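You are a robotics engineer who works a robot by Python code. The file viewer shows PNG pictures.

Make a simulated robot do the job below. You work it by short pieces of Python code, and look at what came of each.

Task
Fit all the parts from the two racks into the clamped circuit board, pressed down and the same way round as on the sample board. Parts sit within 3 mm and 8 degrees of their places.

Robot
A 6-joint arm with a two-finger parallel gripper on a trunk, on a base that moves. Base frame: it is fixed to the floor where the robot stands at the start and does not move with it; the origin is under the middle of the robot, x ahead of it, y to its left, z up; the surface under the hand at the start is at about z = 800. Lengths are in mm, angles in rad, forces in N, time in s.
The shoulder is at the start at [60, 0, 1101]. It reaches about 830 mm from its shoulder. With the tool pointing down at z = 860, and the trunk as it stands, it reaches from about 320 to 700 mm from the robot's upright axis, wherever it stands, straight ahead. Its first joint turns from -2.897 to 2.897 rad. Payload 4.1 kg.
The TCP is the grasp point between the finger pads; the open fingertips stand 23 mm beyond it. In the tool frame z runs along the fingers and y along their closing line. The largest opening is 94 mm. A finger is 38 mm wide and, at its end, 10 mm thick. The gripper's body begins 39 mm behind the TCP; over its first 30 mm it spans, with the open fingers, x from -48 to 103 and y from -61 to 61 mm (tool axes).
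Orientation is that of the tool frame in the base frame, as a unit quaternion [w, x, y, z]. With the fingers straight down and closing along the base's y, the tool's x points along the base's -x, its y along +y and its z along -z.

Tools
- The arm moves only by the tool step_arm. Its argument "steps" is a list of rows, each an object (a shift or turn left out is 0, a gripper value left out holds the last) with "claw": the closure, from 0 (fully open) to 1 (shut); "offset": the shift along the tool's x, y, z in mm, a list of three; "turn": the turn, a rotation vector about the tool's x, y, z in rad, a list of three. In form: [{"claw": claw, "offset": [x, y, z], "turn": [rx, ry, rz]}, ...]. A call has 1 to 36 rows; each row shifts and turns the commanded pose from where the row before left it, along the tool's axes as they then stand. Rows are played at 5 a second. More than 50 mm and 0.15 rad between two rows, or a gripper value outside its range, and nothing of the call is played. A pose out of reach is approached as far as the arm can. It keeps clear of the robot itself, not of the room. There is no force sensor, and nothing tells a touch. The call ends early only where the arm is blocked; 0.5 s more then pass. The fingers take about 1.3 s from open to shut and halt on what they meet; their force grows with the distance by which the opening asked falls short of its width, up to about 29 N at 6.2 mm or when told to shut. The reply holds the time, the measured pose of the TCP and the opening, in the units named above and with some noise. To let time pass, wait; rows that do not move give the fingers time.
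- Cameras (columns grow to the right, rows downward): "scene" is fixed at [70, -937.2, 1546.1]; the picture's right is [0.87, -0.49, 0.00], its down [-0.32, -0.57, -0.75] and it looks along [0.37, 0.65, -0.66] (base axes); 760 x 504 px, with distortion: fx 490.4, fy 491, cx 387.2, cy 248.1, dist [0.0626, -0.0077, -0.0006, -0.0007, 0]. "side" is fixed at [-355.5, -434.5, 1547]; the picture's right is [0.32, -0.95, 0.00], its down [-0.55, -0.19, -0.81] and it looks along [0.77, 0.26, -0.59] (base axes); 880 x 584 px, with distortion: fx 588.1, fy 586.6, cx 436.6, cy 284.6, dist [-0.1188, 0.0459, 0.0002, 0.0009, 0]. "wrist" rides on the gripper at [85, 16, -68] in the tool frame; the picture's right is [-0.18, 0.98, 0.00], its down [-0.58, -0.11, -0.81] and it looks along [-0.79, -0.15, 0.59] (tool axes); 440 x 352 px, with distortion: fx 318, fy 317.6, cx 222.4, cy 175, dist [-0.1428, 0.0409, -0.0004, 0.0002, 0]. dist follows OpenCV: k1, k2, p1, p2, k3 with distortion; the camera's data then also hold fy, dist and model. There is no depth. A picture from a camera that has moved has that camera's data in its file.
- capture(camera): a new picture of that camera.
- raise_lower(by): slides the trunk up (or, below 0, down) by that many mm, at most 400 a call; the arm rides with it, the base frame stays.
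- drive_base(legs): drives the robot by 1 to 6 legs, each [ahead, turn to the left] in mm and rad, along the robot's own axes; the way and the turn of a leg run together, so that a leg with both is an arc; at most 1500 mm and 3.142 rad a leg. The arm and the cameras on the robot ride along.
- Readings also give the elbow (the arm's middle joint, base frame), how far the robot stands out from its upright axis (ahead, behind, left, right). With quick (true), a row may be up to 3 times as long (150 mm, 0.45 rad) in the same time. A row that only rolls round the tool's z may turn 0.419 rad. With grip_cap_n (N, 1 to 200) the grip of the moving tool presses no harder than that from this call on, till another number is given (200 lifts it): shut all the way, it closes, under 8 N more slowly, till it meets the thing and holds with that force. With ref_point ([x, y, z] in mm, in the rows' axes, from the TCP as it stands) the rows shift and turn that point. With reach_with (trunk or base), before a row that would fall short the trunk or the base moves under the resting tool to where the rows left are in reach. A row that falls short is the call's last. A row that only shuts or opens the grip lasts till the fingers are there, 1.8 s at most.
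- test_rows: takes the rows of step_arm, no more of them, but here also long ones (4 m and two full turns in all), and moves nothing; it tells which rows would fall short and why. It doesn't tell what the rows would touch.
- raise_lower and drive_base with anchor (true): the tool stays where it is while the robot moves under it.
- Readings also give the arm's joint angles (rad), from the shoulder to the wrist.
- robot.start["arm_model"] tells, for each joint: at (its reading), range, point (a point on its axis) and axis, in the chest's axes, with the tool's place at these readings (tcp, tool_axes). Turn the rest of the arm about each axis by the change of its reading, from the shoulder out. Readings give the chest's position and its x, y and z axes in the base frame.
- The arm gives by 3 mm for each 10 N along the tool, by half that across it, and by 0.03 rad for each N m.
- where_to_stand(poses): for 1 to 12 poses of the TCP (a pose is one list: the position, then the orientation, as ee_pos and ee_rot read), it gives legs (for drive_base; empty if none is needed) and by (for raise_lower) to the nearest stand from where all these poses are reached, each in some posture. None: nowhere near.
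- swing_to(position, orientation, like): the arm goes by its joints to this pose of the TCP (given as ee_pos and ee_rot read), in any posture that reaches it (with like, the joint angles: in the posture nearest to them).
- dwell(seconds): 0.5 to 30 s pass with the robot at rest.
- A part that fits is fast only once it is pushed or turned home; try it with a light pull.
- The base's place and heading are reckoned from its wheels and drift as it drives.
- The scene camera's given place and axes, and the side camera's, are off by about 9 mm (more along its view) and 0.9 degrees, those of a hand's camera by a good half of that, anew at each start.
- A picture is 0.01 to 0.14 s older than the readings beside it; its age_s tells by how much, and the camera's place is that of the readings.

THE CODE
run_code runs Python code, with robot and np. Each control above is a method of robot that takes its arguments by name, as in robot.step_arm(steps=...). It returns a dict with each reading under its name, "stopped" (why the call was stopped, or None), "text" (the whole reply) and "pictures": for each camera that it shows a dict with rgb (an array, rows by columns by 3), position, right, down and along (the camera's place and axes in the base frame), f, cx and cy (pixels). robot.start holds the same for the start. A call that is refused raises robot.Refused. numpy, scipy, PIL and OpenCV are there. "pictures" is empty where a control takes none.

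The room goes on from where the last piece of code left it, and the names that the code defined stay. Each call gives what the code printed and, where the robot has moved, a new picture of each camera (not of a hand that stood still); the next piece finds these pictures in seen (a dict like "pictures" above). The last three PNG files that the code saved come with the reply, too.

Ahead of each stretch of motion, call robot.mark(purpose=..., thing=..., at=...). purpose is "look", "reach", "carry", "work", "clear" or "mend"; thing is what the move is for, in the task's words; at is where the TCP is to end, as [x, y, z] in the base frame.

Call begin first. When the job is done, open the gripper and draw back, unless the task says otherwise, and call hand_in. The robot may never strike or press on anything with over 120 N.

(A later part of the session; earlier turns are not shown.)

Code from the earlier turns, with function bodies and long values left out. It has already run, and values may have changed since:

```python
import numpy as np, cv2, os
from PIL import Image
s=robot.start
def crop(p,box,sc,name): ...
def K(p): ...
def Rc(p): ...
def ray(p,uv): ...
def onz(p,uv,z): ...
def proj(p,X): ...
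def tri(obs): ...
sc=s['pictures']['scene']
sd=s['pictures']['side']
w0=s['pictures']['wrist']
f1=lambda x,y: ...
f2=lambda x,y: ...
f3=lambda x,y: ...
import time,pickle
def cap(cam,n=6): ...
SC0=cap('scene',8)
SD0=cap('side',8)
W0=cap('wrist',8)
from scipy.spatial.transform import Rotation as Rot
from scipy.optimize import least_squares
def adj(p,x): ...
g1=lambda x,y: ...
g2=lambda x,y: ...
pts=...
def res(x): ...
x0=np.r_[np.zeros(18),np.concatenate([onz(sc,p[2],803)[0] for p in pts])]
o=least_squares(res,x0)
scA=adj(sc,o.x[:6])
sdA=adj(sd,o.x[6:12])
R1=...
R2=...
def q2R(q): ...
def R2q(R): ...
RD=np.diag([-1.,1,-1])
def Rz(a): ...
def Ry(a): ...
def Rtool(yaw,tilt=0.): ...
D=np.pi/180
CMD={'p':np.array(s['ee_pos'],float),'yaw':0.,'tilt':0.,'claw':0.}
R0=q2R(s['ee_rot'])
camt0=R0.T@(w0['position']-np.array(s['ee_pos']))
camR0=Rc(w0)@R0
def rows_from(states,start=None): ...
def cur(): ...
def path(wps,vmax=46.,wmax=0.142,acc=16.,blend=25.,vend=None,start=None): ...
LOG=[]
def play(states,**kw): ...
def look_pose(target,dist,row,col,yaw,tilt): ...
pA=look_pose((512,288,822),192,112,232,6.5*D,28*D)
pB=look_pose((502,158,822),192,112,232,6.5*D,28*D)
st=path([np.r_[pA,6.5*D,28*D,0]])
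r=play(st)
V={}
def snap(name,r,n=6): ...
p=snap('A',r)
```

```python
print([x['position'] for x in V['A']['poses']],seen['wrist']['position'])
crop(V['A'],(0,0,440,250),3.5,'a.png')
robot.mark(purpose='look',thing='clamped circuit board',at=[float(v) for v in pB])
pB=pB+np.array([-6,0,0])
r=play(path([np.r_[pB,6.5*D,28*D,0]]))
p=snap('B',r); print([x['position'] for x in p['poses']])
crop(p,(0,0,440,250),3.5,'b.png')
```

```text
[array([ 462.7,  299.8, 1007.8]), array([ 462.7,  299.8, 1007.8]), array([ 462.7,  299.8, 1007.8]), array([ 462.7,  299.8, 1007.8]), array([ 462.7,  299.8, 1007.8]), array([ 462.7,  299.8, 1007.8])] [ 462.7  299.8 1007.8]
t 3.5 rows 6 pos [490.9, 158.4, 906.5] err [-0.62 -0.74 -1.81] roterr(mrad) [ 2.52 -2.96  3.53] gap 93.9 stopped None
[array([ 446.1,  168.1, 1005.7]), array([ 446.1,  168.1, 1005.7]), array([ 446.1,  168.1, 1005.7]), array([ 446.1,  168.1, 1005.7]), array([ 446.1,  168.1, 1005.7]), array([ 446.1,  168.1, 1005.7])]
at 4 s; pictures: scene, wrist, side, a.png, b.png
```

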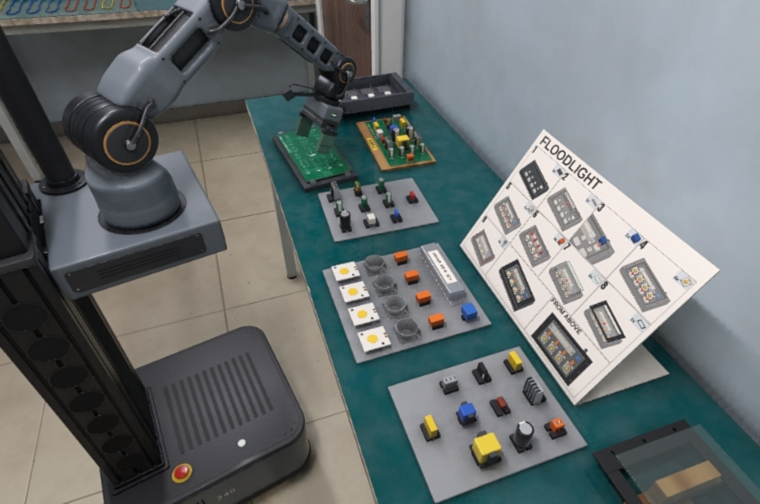

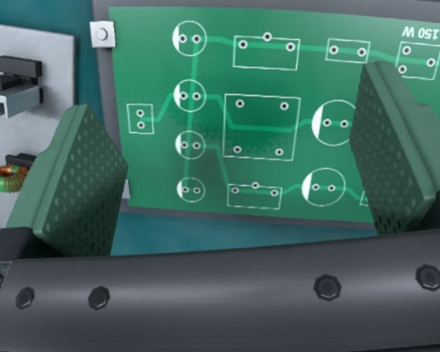

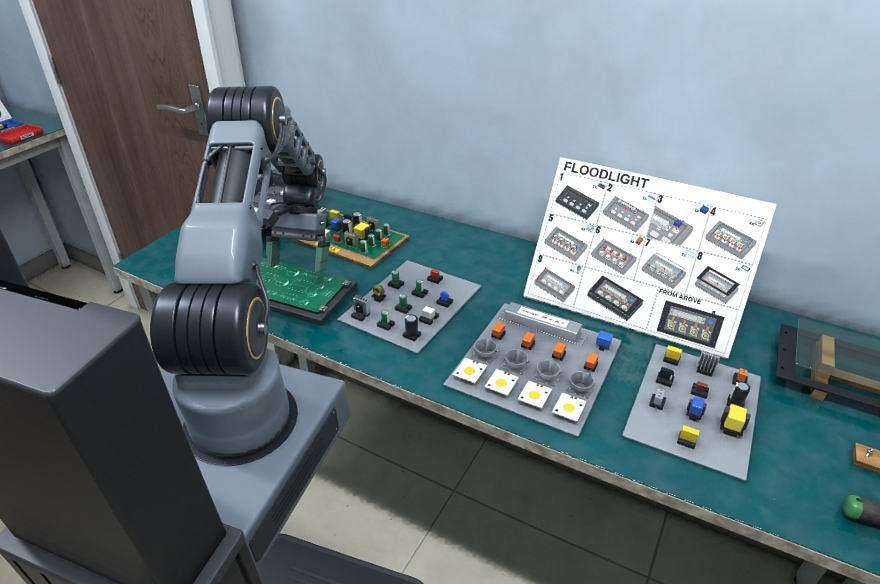

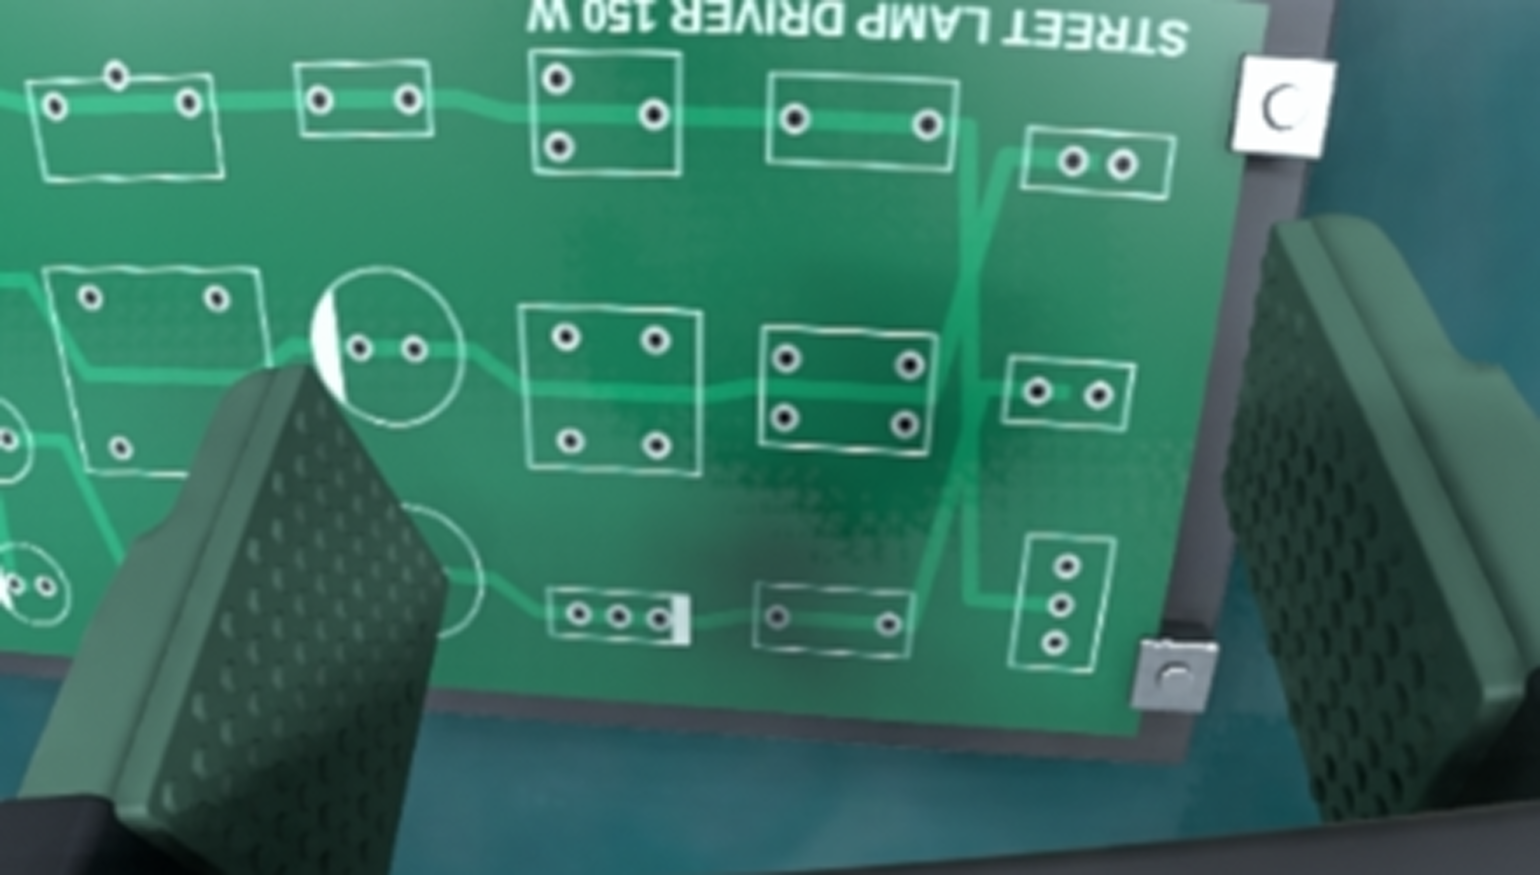

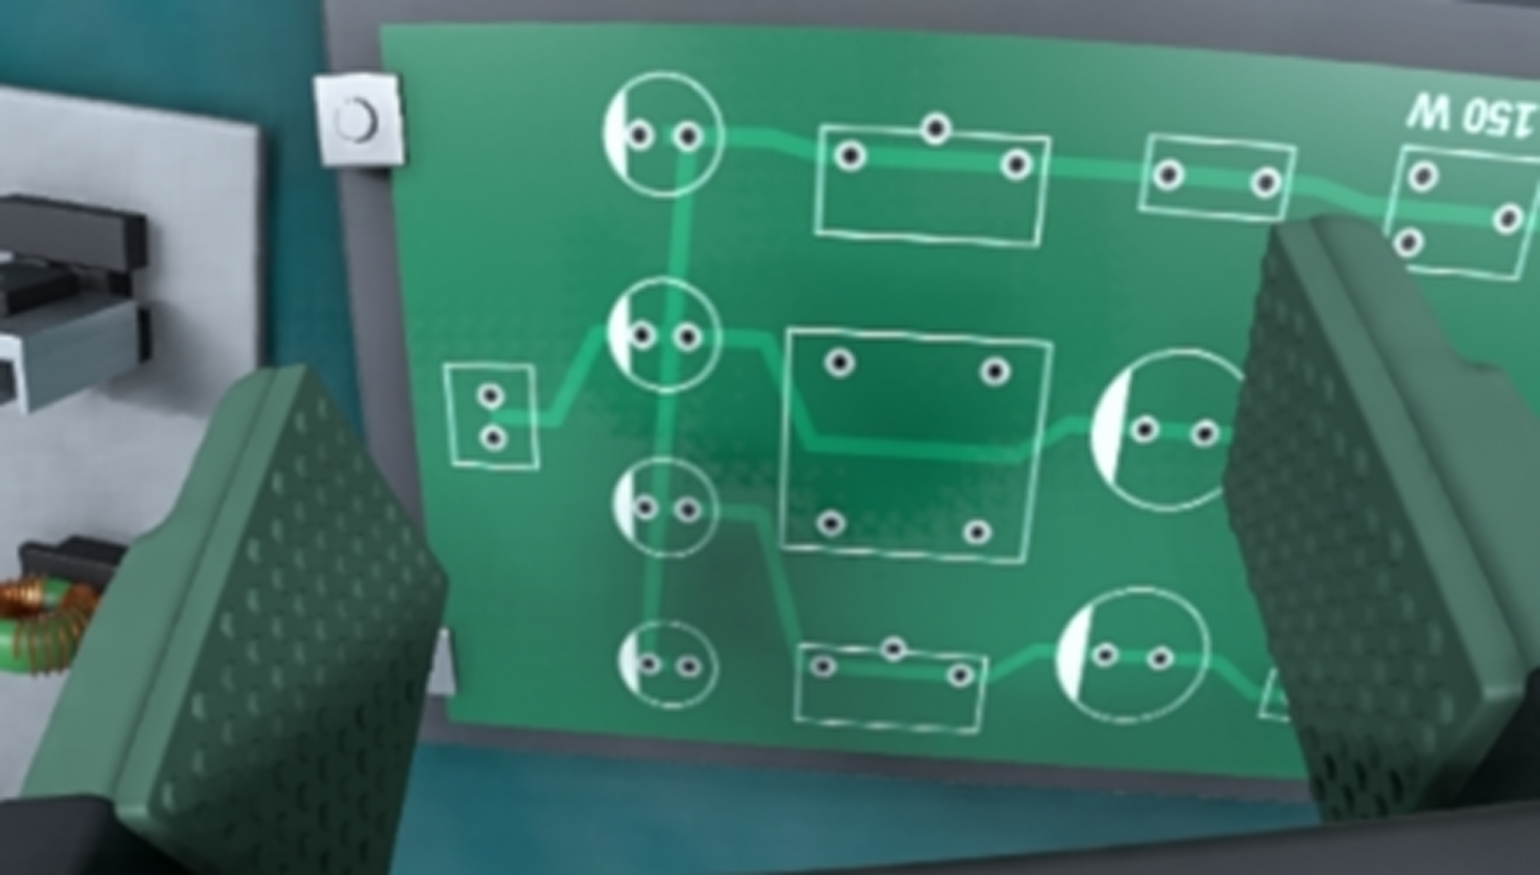

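```python
h35=lambda x,y:((x+.5)/3.5-.5,(y+.5)/3.5-.5)
HA={'hsA0':(55,106),'hsA1':(116,75),'hsA2':(188,102),'red0':(319,100),'red1':(408,99),'white0':(557,78),'white1':(559,147),'white2':(653,114),'yN0':(794,118),'yN1':(927,124),'disc0':(1072,160),'disc1':(1122,164),
'yelT0':(90,297),'yelT1':(216,298),'yelT2':(120,448),'bkM0':(359,347),'bkM1':(414,348),'blueT0':(566,336),'blueT1':(655,340),'blueT2':(570,440),'blueT3':(656,445),'tor0':(786,358),'tor1':(909,365),'tor2':(784,417),'tor3':(904,424),'fuse0':(1037,391),'fuse1':(1098,395),
'bridge0':(578,613),'bridge1':(618,616),'bridge2':(659,619),'yF0':(777,616),'yF1':(888,624),'gray0':(1067,566),'gray1':(1060,605),'gray2':(1054,642),'gD1':(45,585)}
HB={'gA0':(638,135),'gA1':(688,135),'gB0':(641,334),'gB1':(687,336),'gC0':(644,507),'gC1':(688,510),'gD0':(648,664),'gD1':(689,666),'orange0':(490,395),'orange1':(493,437),
'hsA0':(850,155),'hsA1':(935,128),'hsA2':(1016,164),'red0':(1168,174),'red1':(1265,182),'white0':(1423,176),'white1':(1408,242),'white2':(1508,218),
'yelT0':(839,362),'yelT1':(994,371),'yelT2':(830,523),'yelT3':(976,531),'bkM0':(1144,429),'bkM1':(1204,433),'hsB0':(822,666),'hsB1':(893,649),'hsB2':(959,675),'bkF0':(1105,654),'bkF1':(1159,658)}
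from scipy import ndimage as ndi
def ringfit(p,uv,J):
    """J: 2x2 px per mm on the board; fits dark hole + light ring"""
    img=p['f32'][...,0]*.6+p['f32'][...,2]*.4
    x0,y0=uv; R=int(np.ceil(3.2*np.linalg.norm(J,2)))
    xs,ys=np.meshgrid(np.arange(int(round(x0))-R,int(round(x0))+R+1),np.arange(int(round(y0))-R,int(round(y0))+R+1))
    ok=(xs>=0)&(ys>=0)&(xs<440)&(ys<352); xs=xs[ok];ys=ys[ok]
    Ji=np.linalg.inv(J); rr=np.linalg.norm(np.c_[xs-x0,ys-y0]@Ji.T,axis=1); m=rr<2.5
    xs=xs[m];ys=ys[m];I=img[ys,xs]
    from scipy.special import erf
    def f(x):
        dd=np.c_[xs-x[0],ys-x[1]]; mm=dd@Ji.T; r=np.linalg.norm(mm,axis=1)+1e-6
        g=np.linalg.norm((mm/r[:,None])@Ji,axis=1)+1e-6
        a=.5*(1+erf((r-x[2])/g/x[4]/1.414)); b=.5*(1+erf((r-x[3])/g/x[4]/1.414))
        return np.r_[x[5]+(x[6]-x[5])*a+(x[7]-x[6])*b-I,(x[2]-1.1)*60,(x[3]-2.1)*60,(x[4]-.7)*40]
    o=least_squares(f,[x0,y0,1.1,2.1,.7,I.min(),I.max(),np.median(I)],loss='soft_l1',f_scale=10)
    return o.x[:2],o.x,np.sqrt(np.mean(o.fun[:-3]**2))
def jac(p,X):
    u=proj(p,[X,X+[1,0,0],X+[0,1,0]]); return np.c_[u[1]-u[0],u[2]-u[0]]
OBS={}
for nm,H in(('A',HA),('B',HB)):
    p=V[nm];OBS[nm]={}
    for k,v in H.items():
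        uv=h35(*v);X=onz(p,uv,822)[0];c,x,e=ringfit(p,uv,jac(p,X));OBS[nm][k]=c
        if k in('red0','tor1','gray1','gC0','yelT1'):print(nm,k,c-uv,x[2:],e)
for k in OBS['A']:
    if k in OBS['B']: print(k,tri([(V['A'],OBS['A'][k]),(V['B'],OBS['B'][k])]))
```

```text
A red0 [-0.01 -0.14] [  1.16   2.19   0.79  59.11 249.3  101.44] 7.544947256302834
A yelT1 [0.1  0.03] [  1.1    2.16   0.67  50.44 231.02 109.71] 10.5693028814285
A tor1 [ 0.17 -0.13] [  1.15   2.2    0.91   4.29 222.16  45.62] 9.168934006411437
A gray1 [ 0.13 -0.06] [  1.08   2.23   0.69  46.72 209.41  81.39] 5.927373923122071
B gC0 [ 0.1 -0. ] [  1.1    2.12   0.75  46.19 210.46  99.79] 19.828252104757006
B red0 [0.03 0.11] [  1.16   2.22   0.83  60.78 255.04  95.64] 5.4916632564531564
B yelT1 [ 0.2  -0.04] [  1.15   2.18   0.96  10.27 273.37  47.26] 8.021816530028214
hsA0 (array([456.12, 163.26, 829.95]), [array([0.1, 0.6]), array([ 0.1, -0.6])])
hsA1 (array([452.65, 175.95, 829.8 ]), [array([0.1, 0.6]), array([ 0.1, -0.6])])
hsA2 (array([458.08, 187.94, 829.57]), [array([0.1, 0.6]), array([ 0.1, -0.6])])
red0 (array([459.88, 210.71, 829.19]), [array([0.1, 0.7]), array([ 0.1, -0.7])])
red1 (array([461.05, 225.61, 828.94]), [array([0. , 0.8]), array([ 0.2, -0.8])])
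white0 (array([459.96, 249.75, 828.57]), [array([0. , 0.9]), array([ 0.2, -0.9])])
white1 (array([469.91, 248.97, 828.54]), [array([-0. ,  0.8]), array([ 0.2, -0.7])])
white2 (array([466.12, 264.34, 828.31]), [array([-0. ,  0.9]), array([ 0.2, -0.8])])
yelT0 (array([487.82, 160.71, 829.91]), [array([0. , 0.2]), array([ 0. , -0.2])])
yelT1 (array([489.82, 185.38, 829.49]), [array([0. , 0.3]), array([ 0. , -0.3])])
yelT2 (array([515.56, 158.44, 829.85]), [array([0., 0.]), array([ 0., -0.])])
bkM0 (array([499.88, 210.01, 828.99]), [array([0. , 0.3]), array([ 0. , -0.3])])
bkM1 (array([500.65, 219.94, 828.88]), [array([0. , 0.3]), array([ 0. , -0.3])])
gD1 (array([543.32, 131.68, 830.13]), [array([ 0.1, -0.3]), array([-0. ,  0.3])])
at 4 s; pictures: none, as the robot has not moved
```

```python
for nm in 'AB':
    p=V[nm];R=q2R(p['r']['ee_rot']);Rr=Rot.from_quat(np.roll(p['r']['ee_rot'],-1)).as_matrix()
    print(R.T@(p['position']-np.array(p['r']['ee_pos'])), 1000*Rot.from_matrix(camR0.T@(Rc(p)@R)).as_rotvec(), p['r']['ee_rot'])
def ortho(p,z,org,ang,w,h,sc_):
    # picture: columns along -y (right as seen from the robot), rows along -x
    a,b=np.meshgrid(np.arange(int(w*sc_)),np.arange(int(h*sc_)))
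    u=(a/sc_-w/2);v=-(b/sc_-h/2)
    ex=np.array([np.cos(ang),np.sin(ang),0]);ey=np.array([-np.sin(ang),np.cos(ang),0])
    X=np.array([org[0],org[1],z])+v[...,None]*ex-u[...,None]*ey
    c=(X-p['position'])@Rc(p).T; x=c[...,0]/c[...,2];y=c[...,1]/c[...,2];r2=x*x+y*y;k=p['dist']
    f=1+k[0]*r2+k[1]*r2*r2
    U=p['f']*(x*f+2*k[2]*x*y+k[3]*(r2+2*x*x))+p['cx'];W=p['fy']*(y*f+k[2]*(r2+2*y*y)+2*k[3]*x*y)+p['cy']
    bad=(c[...,2]<1)|(r2>1.5);U[bad]=-10
    return cv2.remap(p['rgb'],U.astype(np.float32),W.astype(np.float32),cv2.INTER_CUBIC)
a=ortho(V['A'],829.2,(505,222),-4.5*D,290,150,5);b=ortho(V['B'],829.2,(505,222),-4.5*D,290,150,5)
a[:,740:]=b[:,740:];Image.fromarray(a).save('a.png')
P={}
for nm in 'AB':
    for k,uv in OBS[nm].items(): P.setdefault(k,[]).append(onz(V[nm],uv,829.2)[0])
P={k:np.mean(v,0) for k,v in P.items()}
Rb=Rz(-4.5*D)
for k in sorted(P): print(k,(Rb.T@(P[k]-[505,222,829.2]))[:2])
crop(SD0,(335,260,470,345),11,'b.png');crop(SC0,(320,175,430,240),13,'c.png')
```

```text
[ 84.58  13.86 -69.71] [-1.93 -1.6   1.83] [-0.24, -0.056, 0.969, -0.015]
[ 84.62  15.08 -67.48] [-0.7  -0.3  -2.59] [-0.24, -0.057, 0.969, -0.013]
bkF0 [ 37.65 -12.45]
bkF1 [37.67 -2.51]
bkM0 [ -4.22 -12.31]
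bkM1 [-4.26 -2.36]
blueT0 [-7.52 24.38]
blueT1 [-7.59 39.38]
blueT2 [10.49 24.38]
blueT3 [10.44 39.4 ]
bridge0 [43.53 24.38]
bridge1 [43.48 31.88]
bridge2 [43.48 39.47]
disc0 [-38.68 103.06]
disc1 [-38.7  110.55]
fuse0 [ -2.74 101.88]
fuse1 [ -2.78 111.87]
gA0 [-45.8  -94.51]
gA1 [-45.76 -87.  ]
gB0 [-15.   -94.58]
gB1 [-14.99 -87.06]
gC0 [ 14.83 -94.63]
gC1 [ 14.83 -87.09]
gD0 [ 45.56 -94.76]
gD1 [ 45.8  -87.56]
gray0 [ 27.69 110.94]
gray1 [ 35.23 110.91]
gray2 [ 42.7  110.93]
hsA0 [-44.08 -62.68]
hsA1 [-48.57 -50.2 ]
hsA2 [-44.09 -37.73]
hsB0 [ 43.66 -62.58]
hsB1 [ 39.14 -50.12]
hsB2 [ 43.64 -37.76]
orange0 [  -3.79 -120.64]
orange1 [   3.59 -120.72]
red0 [-44.09 -14.78]
red1 [-44.1    0.17]
tor0 [-5.63 60.9 ]
tor1 [-5.7  80.93]
tor2 [ 4.36 60.94]
tor3 [ 4.29 80.89]
white0 [-47.1   24.08]
white1 [-37.15  24.08]
white2 [-42.13  39.01]
yF0 [41.36 60.94]
yF1 [41.31 80.98]
yN0 [-42.61  60.86]
yN1 [-42.63  80.84]
yelT0 [-12.17 -62.72]
yelT1 [-12.2  -37.76]
yelT2 [ 15.75 -62.79]
yelT3 [ 15.79 -37.7 ]
at 4 s; pictures: a.png, b.png, c.png
```

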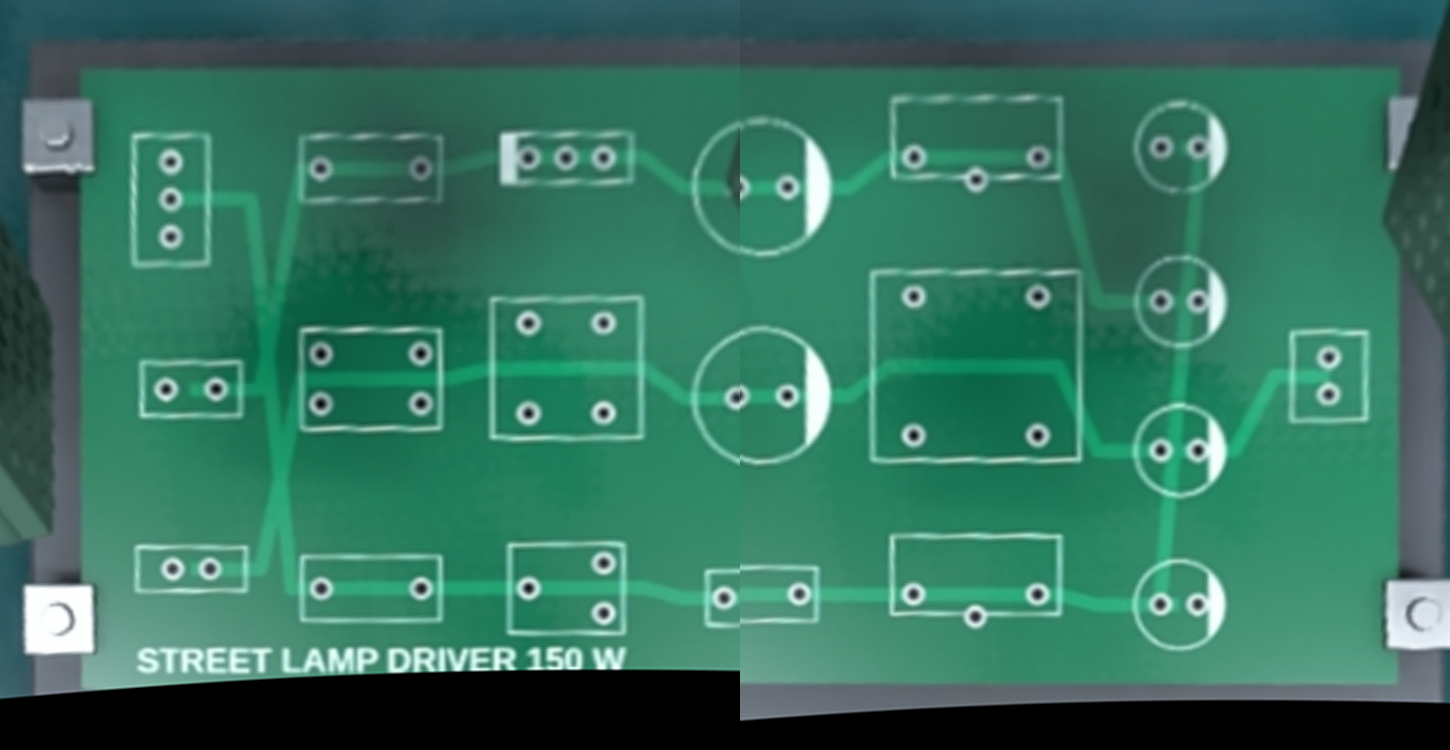

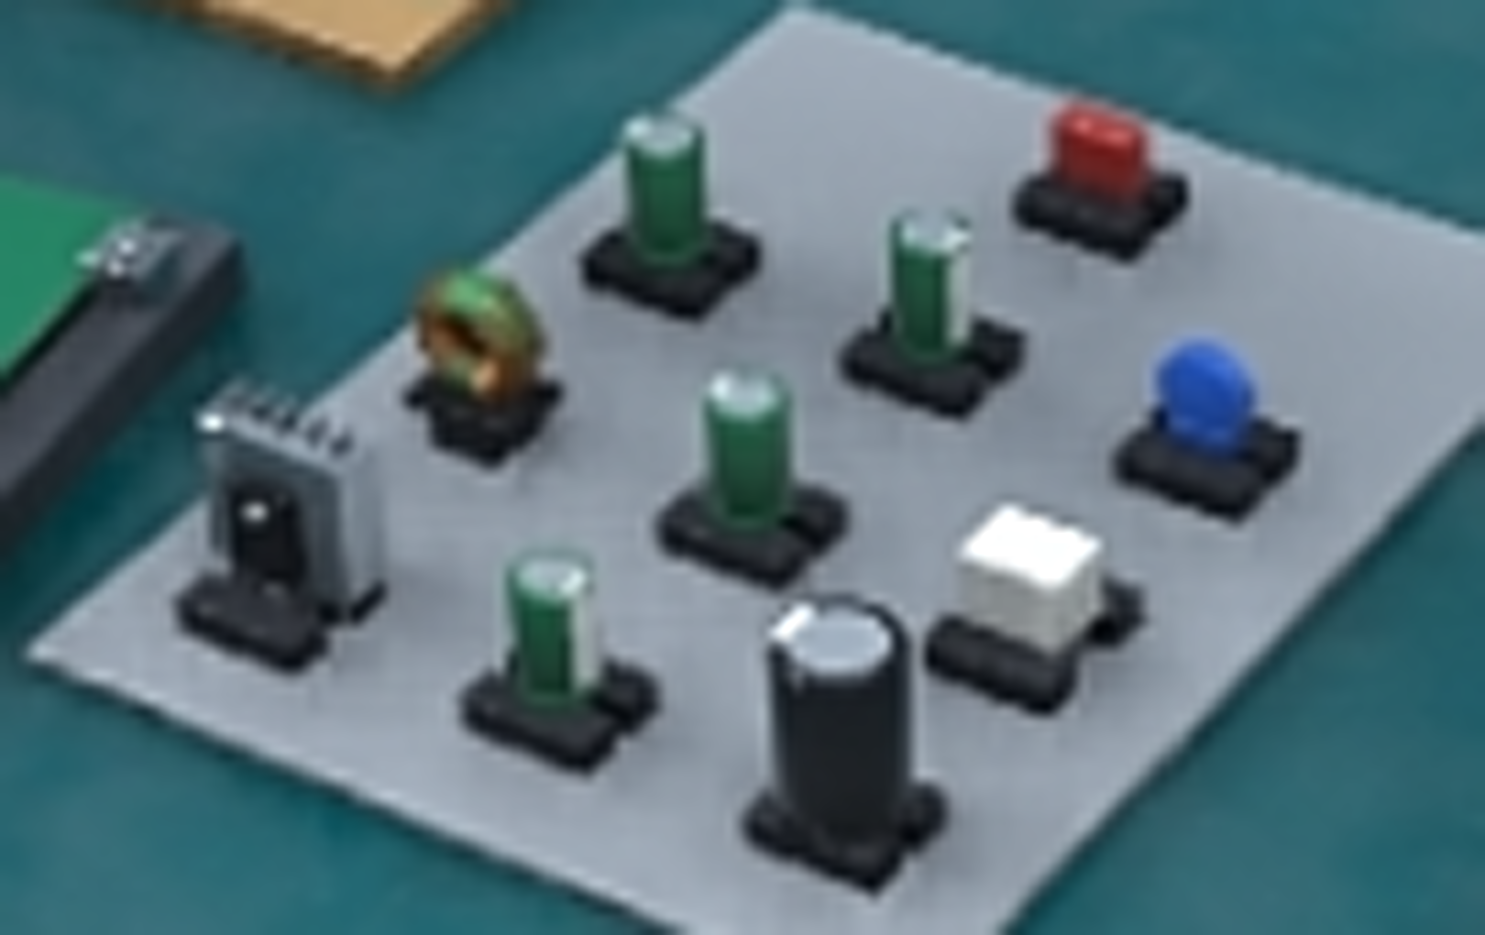

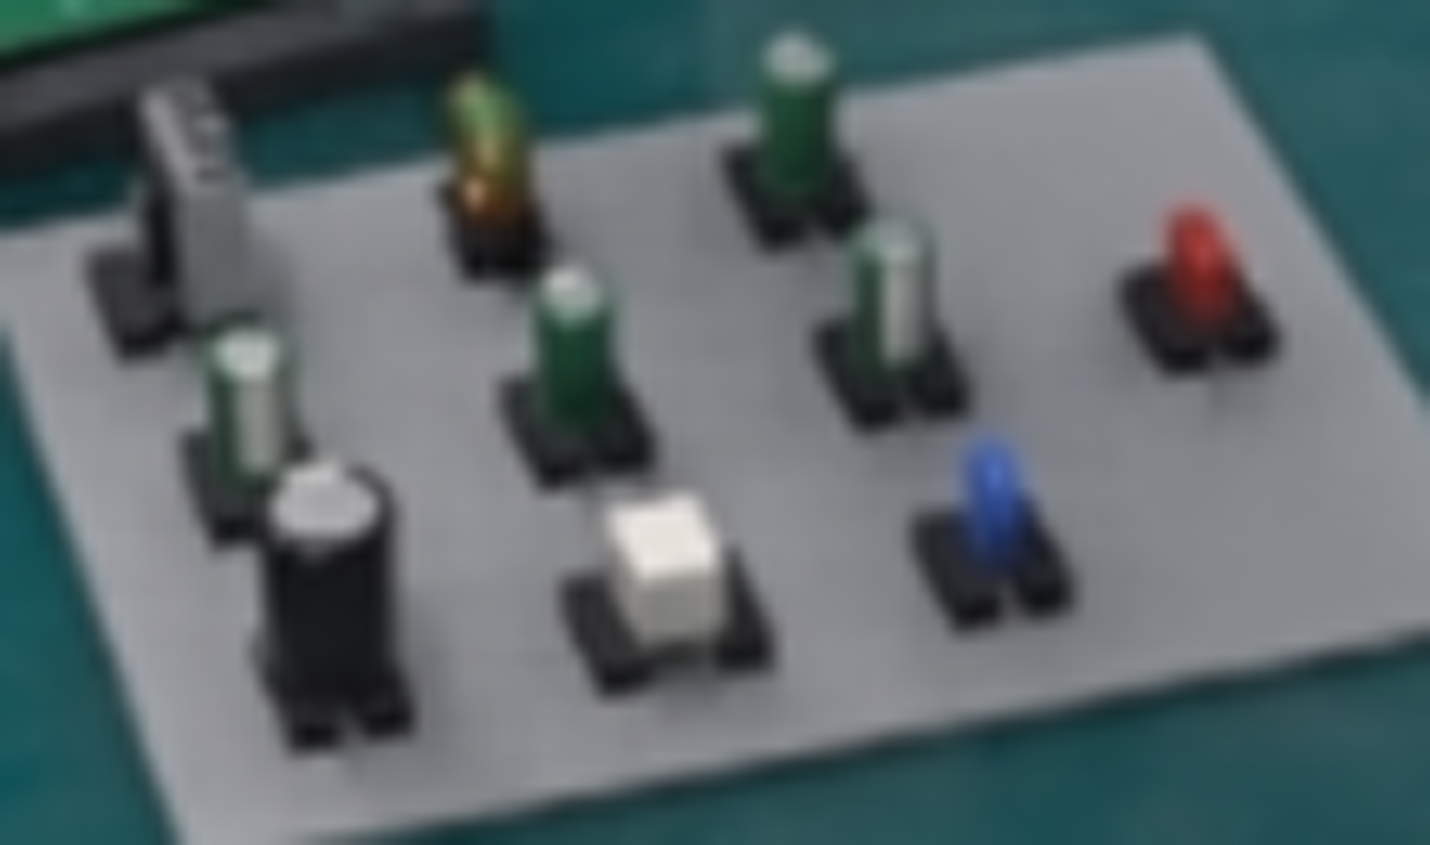

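```python
CT=np.array([85.,16,-68])
def toolcam(p=w0,ct=CT,cR=camR0):
    q=dict(p);q['position']=np.array(ct,float);q['right'],q['down'],q['along']=cR;return q
tc=toolcam()
np.set_printoptions(precision=4);print(camR0);np.set_printoptions(precision=2)
for nm in 'AB':
    p=V[nm];R=Rc(p).T@camR0; print(p['position']-R@CT-p['cmd'][:3],1000*Rot.from_matrix(R@Rtool(*p['cmd'][3:5]).T).as_rotvec())
def draw(p,lines,box,sc_,name,cam=None,pts=None):
    x0,y0,x1,y1=box
    im=cv2.resize(np.ascontiguousarray(p['rgb'][y0:y1,x0:x1]),None,fx=sc_,fy=sc_,interpolation=cv2.INTER_CUBIC)
    T=lambda u:((u-[x0,y0]+.5)*sc_-.5)
    for L,c in lines:
        u=T(proj(cam or p,L)); cv2.polylines(im,[np.round(u*16).astype(np.int32)],False,c,1,cv2.LINE_AA,4)
    if pts is not None:
        for u in T(proj(cam or p,pts)): cv2.drawMarker(im,tuple(int(round(v)) for v in u),(255,0,0),cv2.MARKER_CROSS,9,1)
    if name: Image.fromarray(im).save(name)
    return im
L=[]
for sg in(-1,1):
    L.append(([[19,47*sg,-39],[19,47*sg,23],[-19,47*sg,23],[-19,47*sg,-39]],(255,0,0)))
    L.append(([[19,47*sg,23],[19,57*sg,23],[19,57*sg,-39]],(255,255,0)))
draw(V['B'],L,(0,90,150,270),7,'a.png',tc);draw(V['A'],L,(320,50,440,250),7,'b.png',tc)
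```

```text
[[-0.1834  0.983  -0.0009]
 [-0.5807 -0.109  -0.8068]
 [-0.7932 -0.1474  0.5908]]
[ 0.07 -0.4  -0.35] [-2.86 -1.71  5.08]
[-0.45 -1.91 -2.44] [ 0.67 -2.87  1.56]
at 4 s; pictures: a.png, b.png
```

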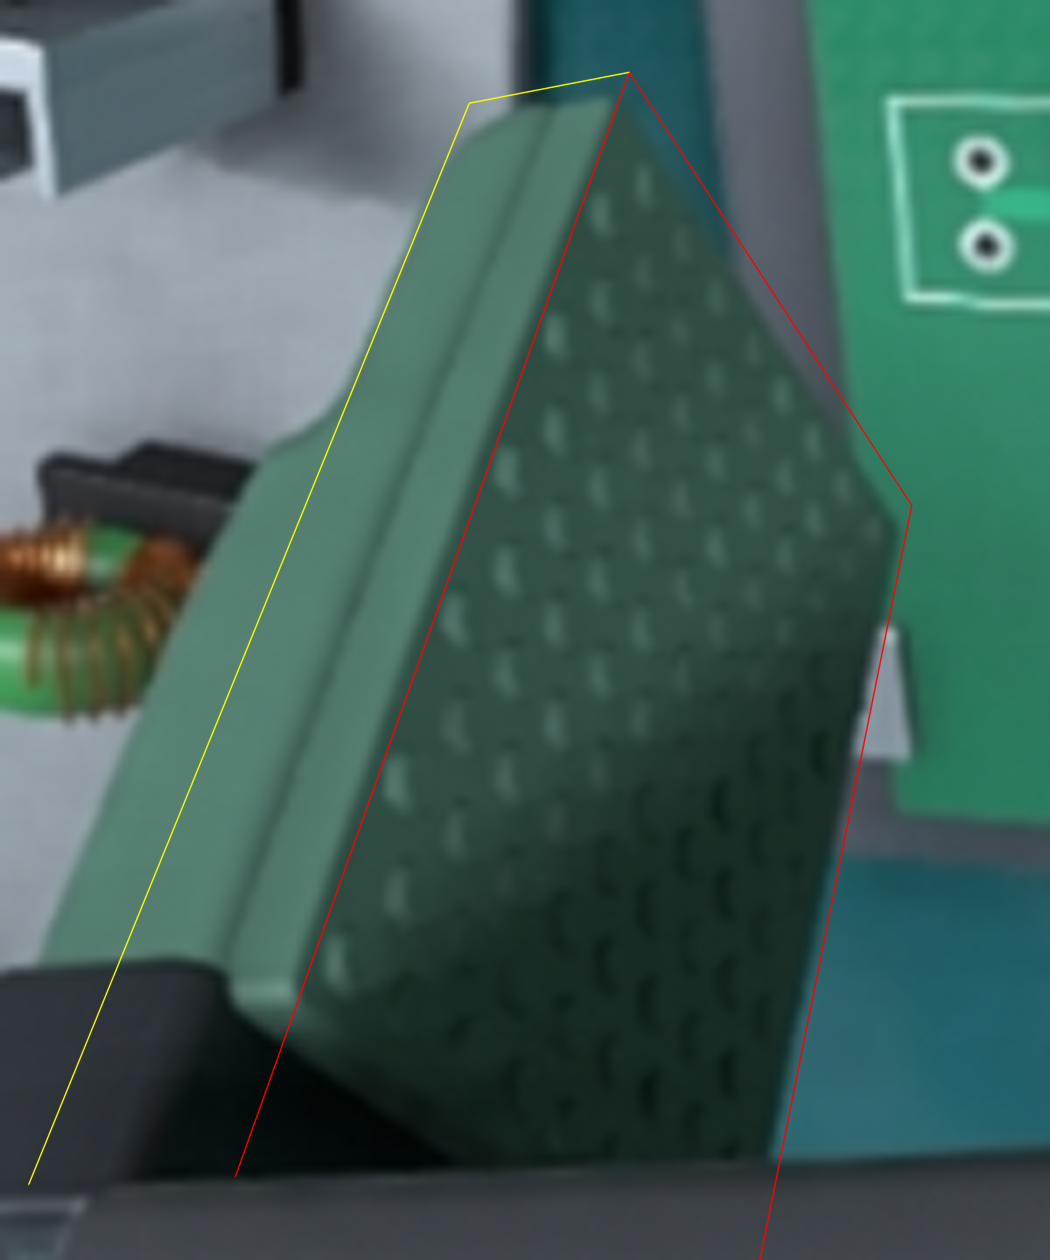

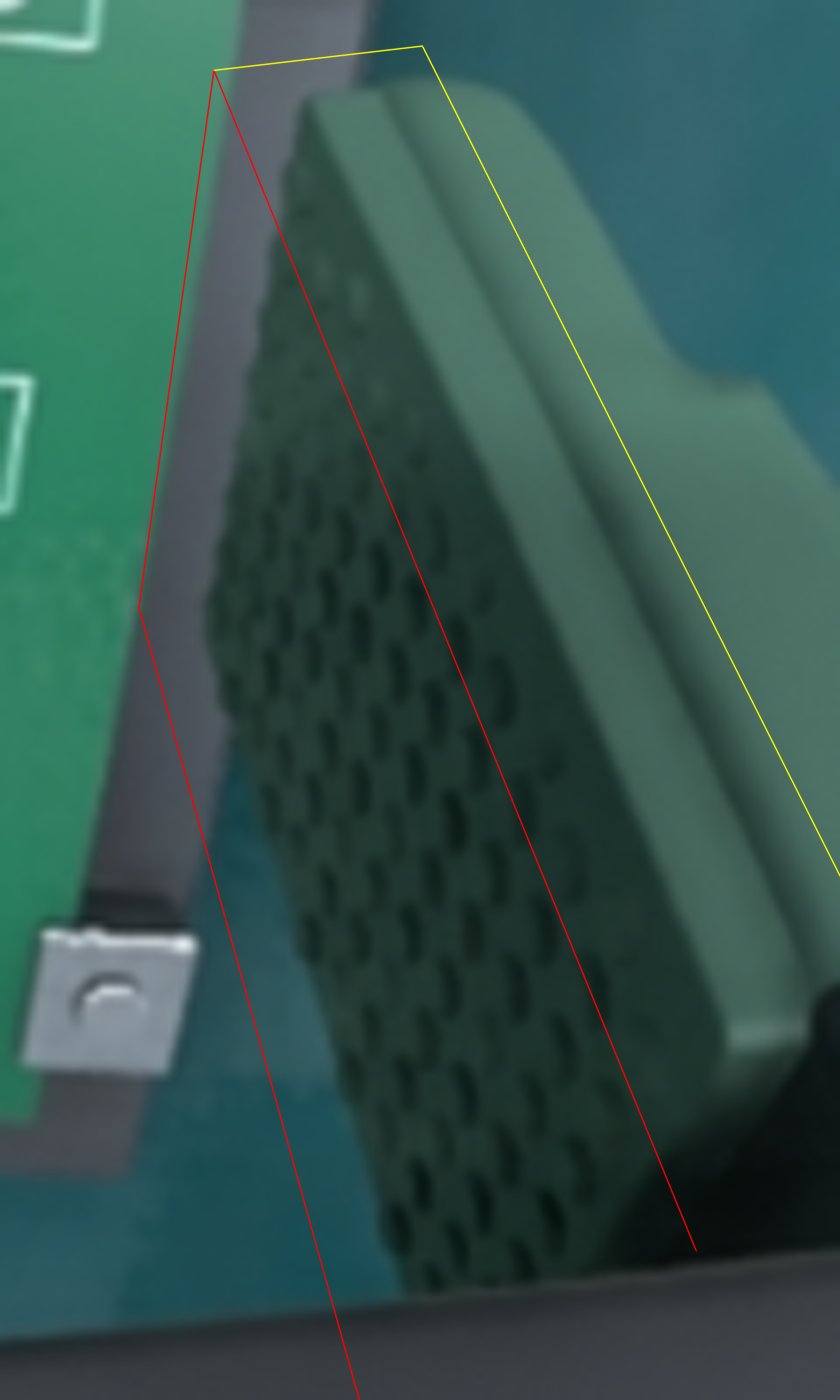

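```python
robot.mark(purpose='reach',thing='green capacitor in the first rack',at=[588,-15,852])
st=path([[535,75,938,42*D,14*D,0],[584,-24,938,77.5*D,0,0]],blend=60)
print(len(st))
r=play(st)
p=snap('C',r)
crop(p,(0,0,440,250),3.5,'a.png')
def campose(p,ct=CT,cR=camR0):
    R=Rc(p).T@cR; return p['position']-R@ct,R
t,R=campose(p);print(t-p['cmd'][:3],1000*Rot.from_matrix(R@Rtool(*p['cmd'][3:5]).T).as_rotvec())
```

```text
12
t 6.4 rows 12 pos [583.1, -24.0, 938.2] err [-0.9  0.   0.2] roterr(mrad) [-0.31 -2.81  2.79] gap 93.9 stopped None
[ 0.87 -1.4   1.17] [-1.4  -5.16  2.48]
at 6 s; pictures: scene, wrist, side, a.png
```

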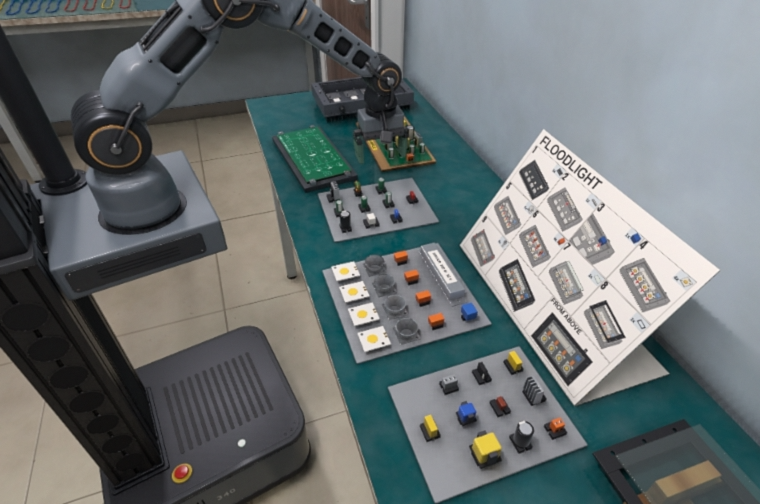

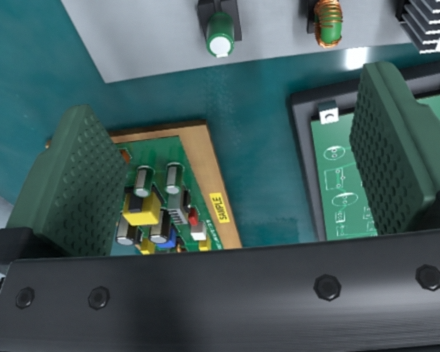

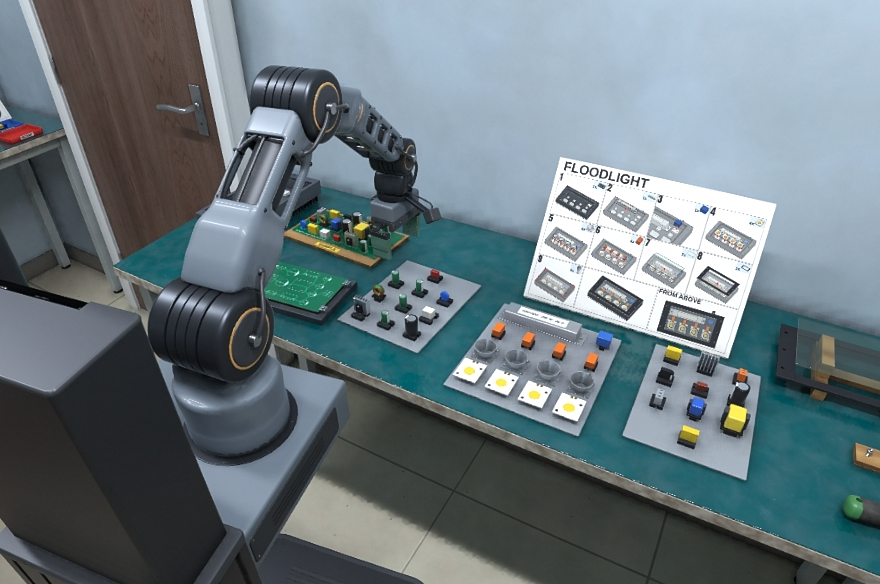

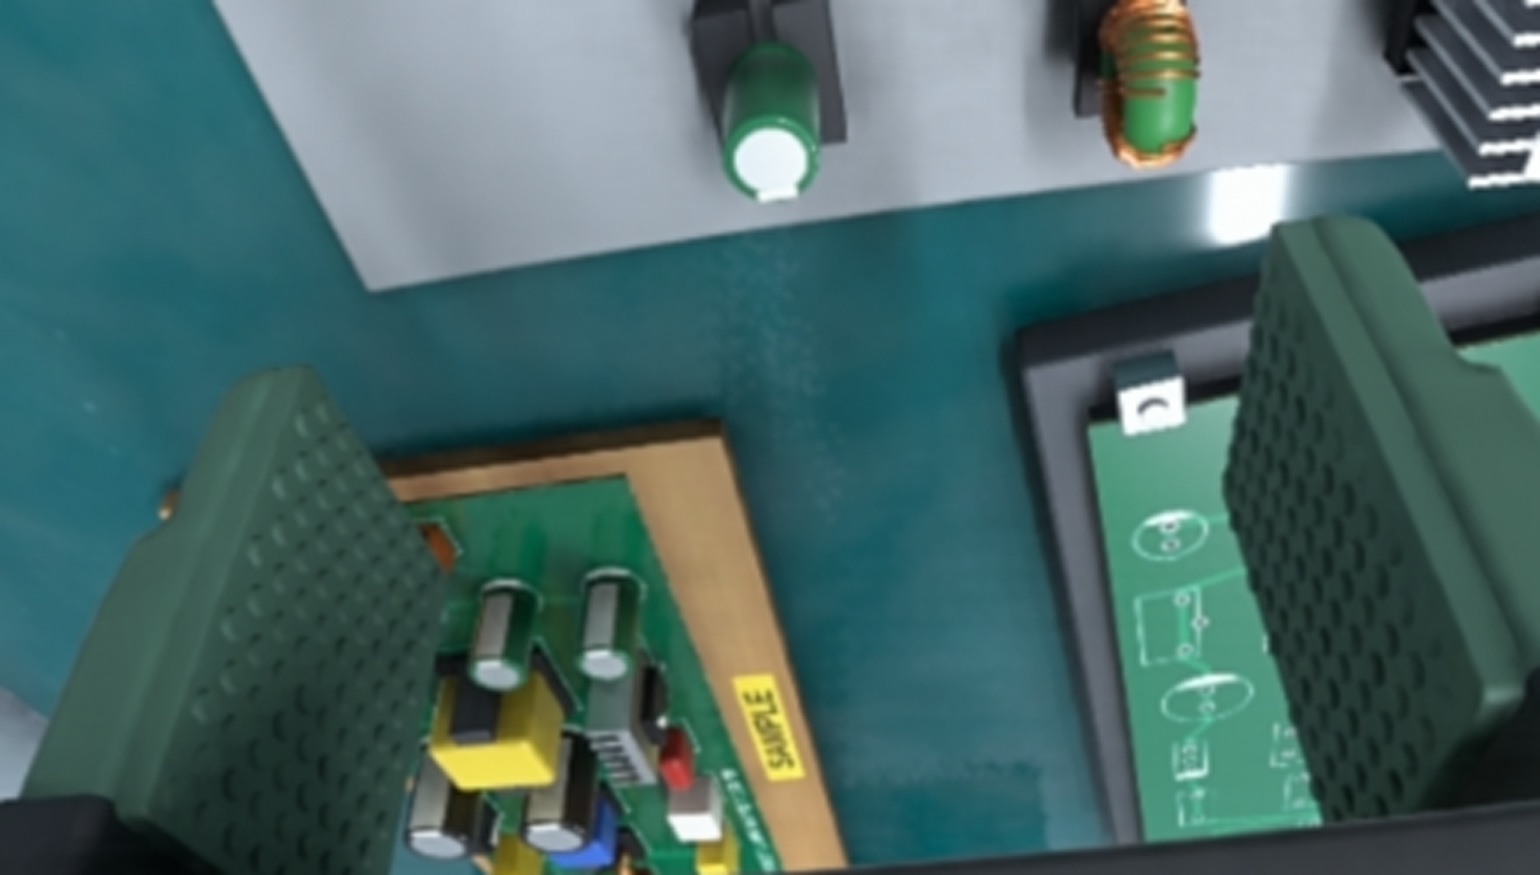

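```python
AM=s['arm_model']
def fk(r):
    q=np.array(r['joint angles'])-AM['at'];R=np.eye(3);t=np.zeros(3)
    for i in range(7):
        ax=np.array(AM['axis'][i],float)
        if not ax.any(): continue
        ax/=np.linalg.norm(ax);Ri=Rot.from_rotvec(ax*q[i]).as_matrix();pt=np.array(AM['point'][i])
        t=t+R@(pt-Ri@pt);R=R@Ri
    C=np.array(r['chest axes']).T
    return C@(R@np.array(AM['tcp'])+t)+r['chest position'],C@R@np.array(AM['tool_axes']).T
W0['r']={k:v for k,v in s.items() if k!='pictures'};W0['cmd']=np.r_[s['ee_pos'],0,0,0];V['0']=W0
for nm in '0ABC':
    p=V[nm];Rcmd=Rtool(*p['cmd'][3:5]);rv=lambda R:1000*Rot.from_matrix(R@Rcmd.T).as_rotvec()
    t,R=fk(p['r']);t2,R2=campose(p)
    print(nm,'fk',t-p['cmd'][:3],rv(R),'cam',t2-p['cmd'][:3],rv(R2),'ee',p['r']['ee_pos']-p['cmd'][:3],rv(q2R(p['r']['ee_rot'])))
draw(V['C'],[],(280,80,400,245),9,'a.png',pts=[P[k] for k in P])
crop(V['C'],(170,0,440,90),6,'b.png');crop(V['0'],(0,0,160,130),9,'c.png')
```

```text
0 fk [-0.48  0.51 -1.19] [-0.13  0.38  0.  ] cam [ 0.8   0.41 -0.69] [-0. -0. -0.] ee [0. 0. 0.] [0. 0. 0.]
A fk [-1.27  1.81 -1.86] [-1.57 -1.89  4.  ] cam [ 0.07 -0.4  -0.35] [-2.86 -1.71  5.08] ee [-1.22  1.56 -1.61] [-1.83 -3.21  2.55]
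B fk [-1.56  0.14 -2.46] [ 1.89 -4.77  3.06] cam [-0.45 -1.91 -2.44] [ 0.67 -2.87  1.56] ee [-0.62 -0.74 -1.81] [ 2.52 -2.96  3.53]
C fk [-0.43  0.03 -0.94] [-1.6  -1.53  1.64] cam [ 0.87 -1.4   1.17] [-1.4  -5.16  2.48] ee [-0.9  0.   0.2] [-0.31 -2.81  2.79]
at 6 s; pictures: a.png, b.png, c.png
```

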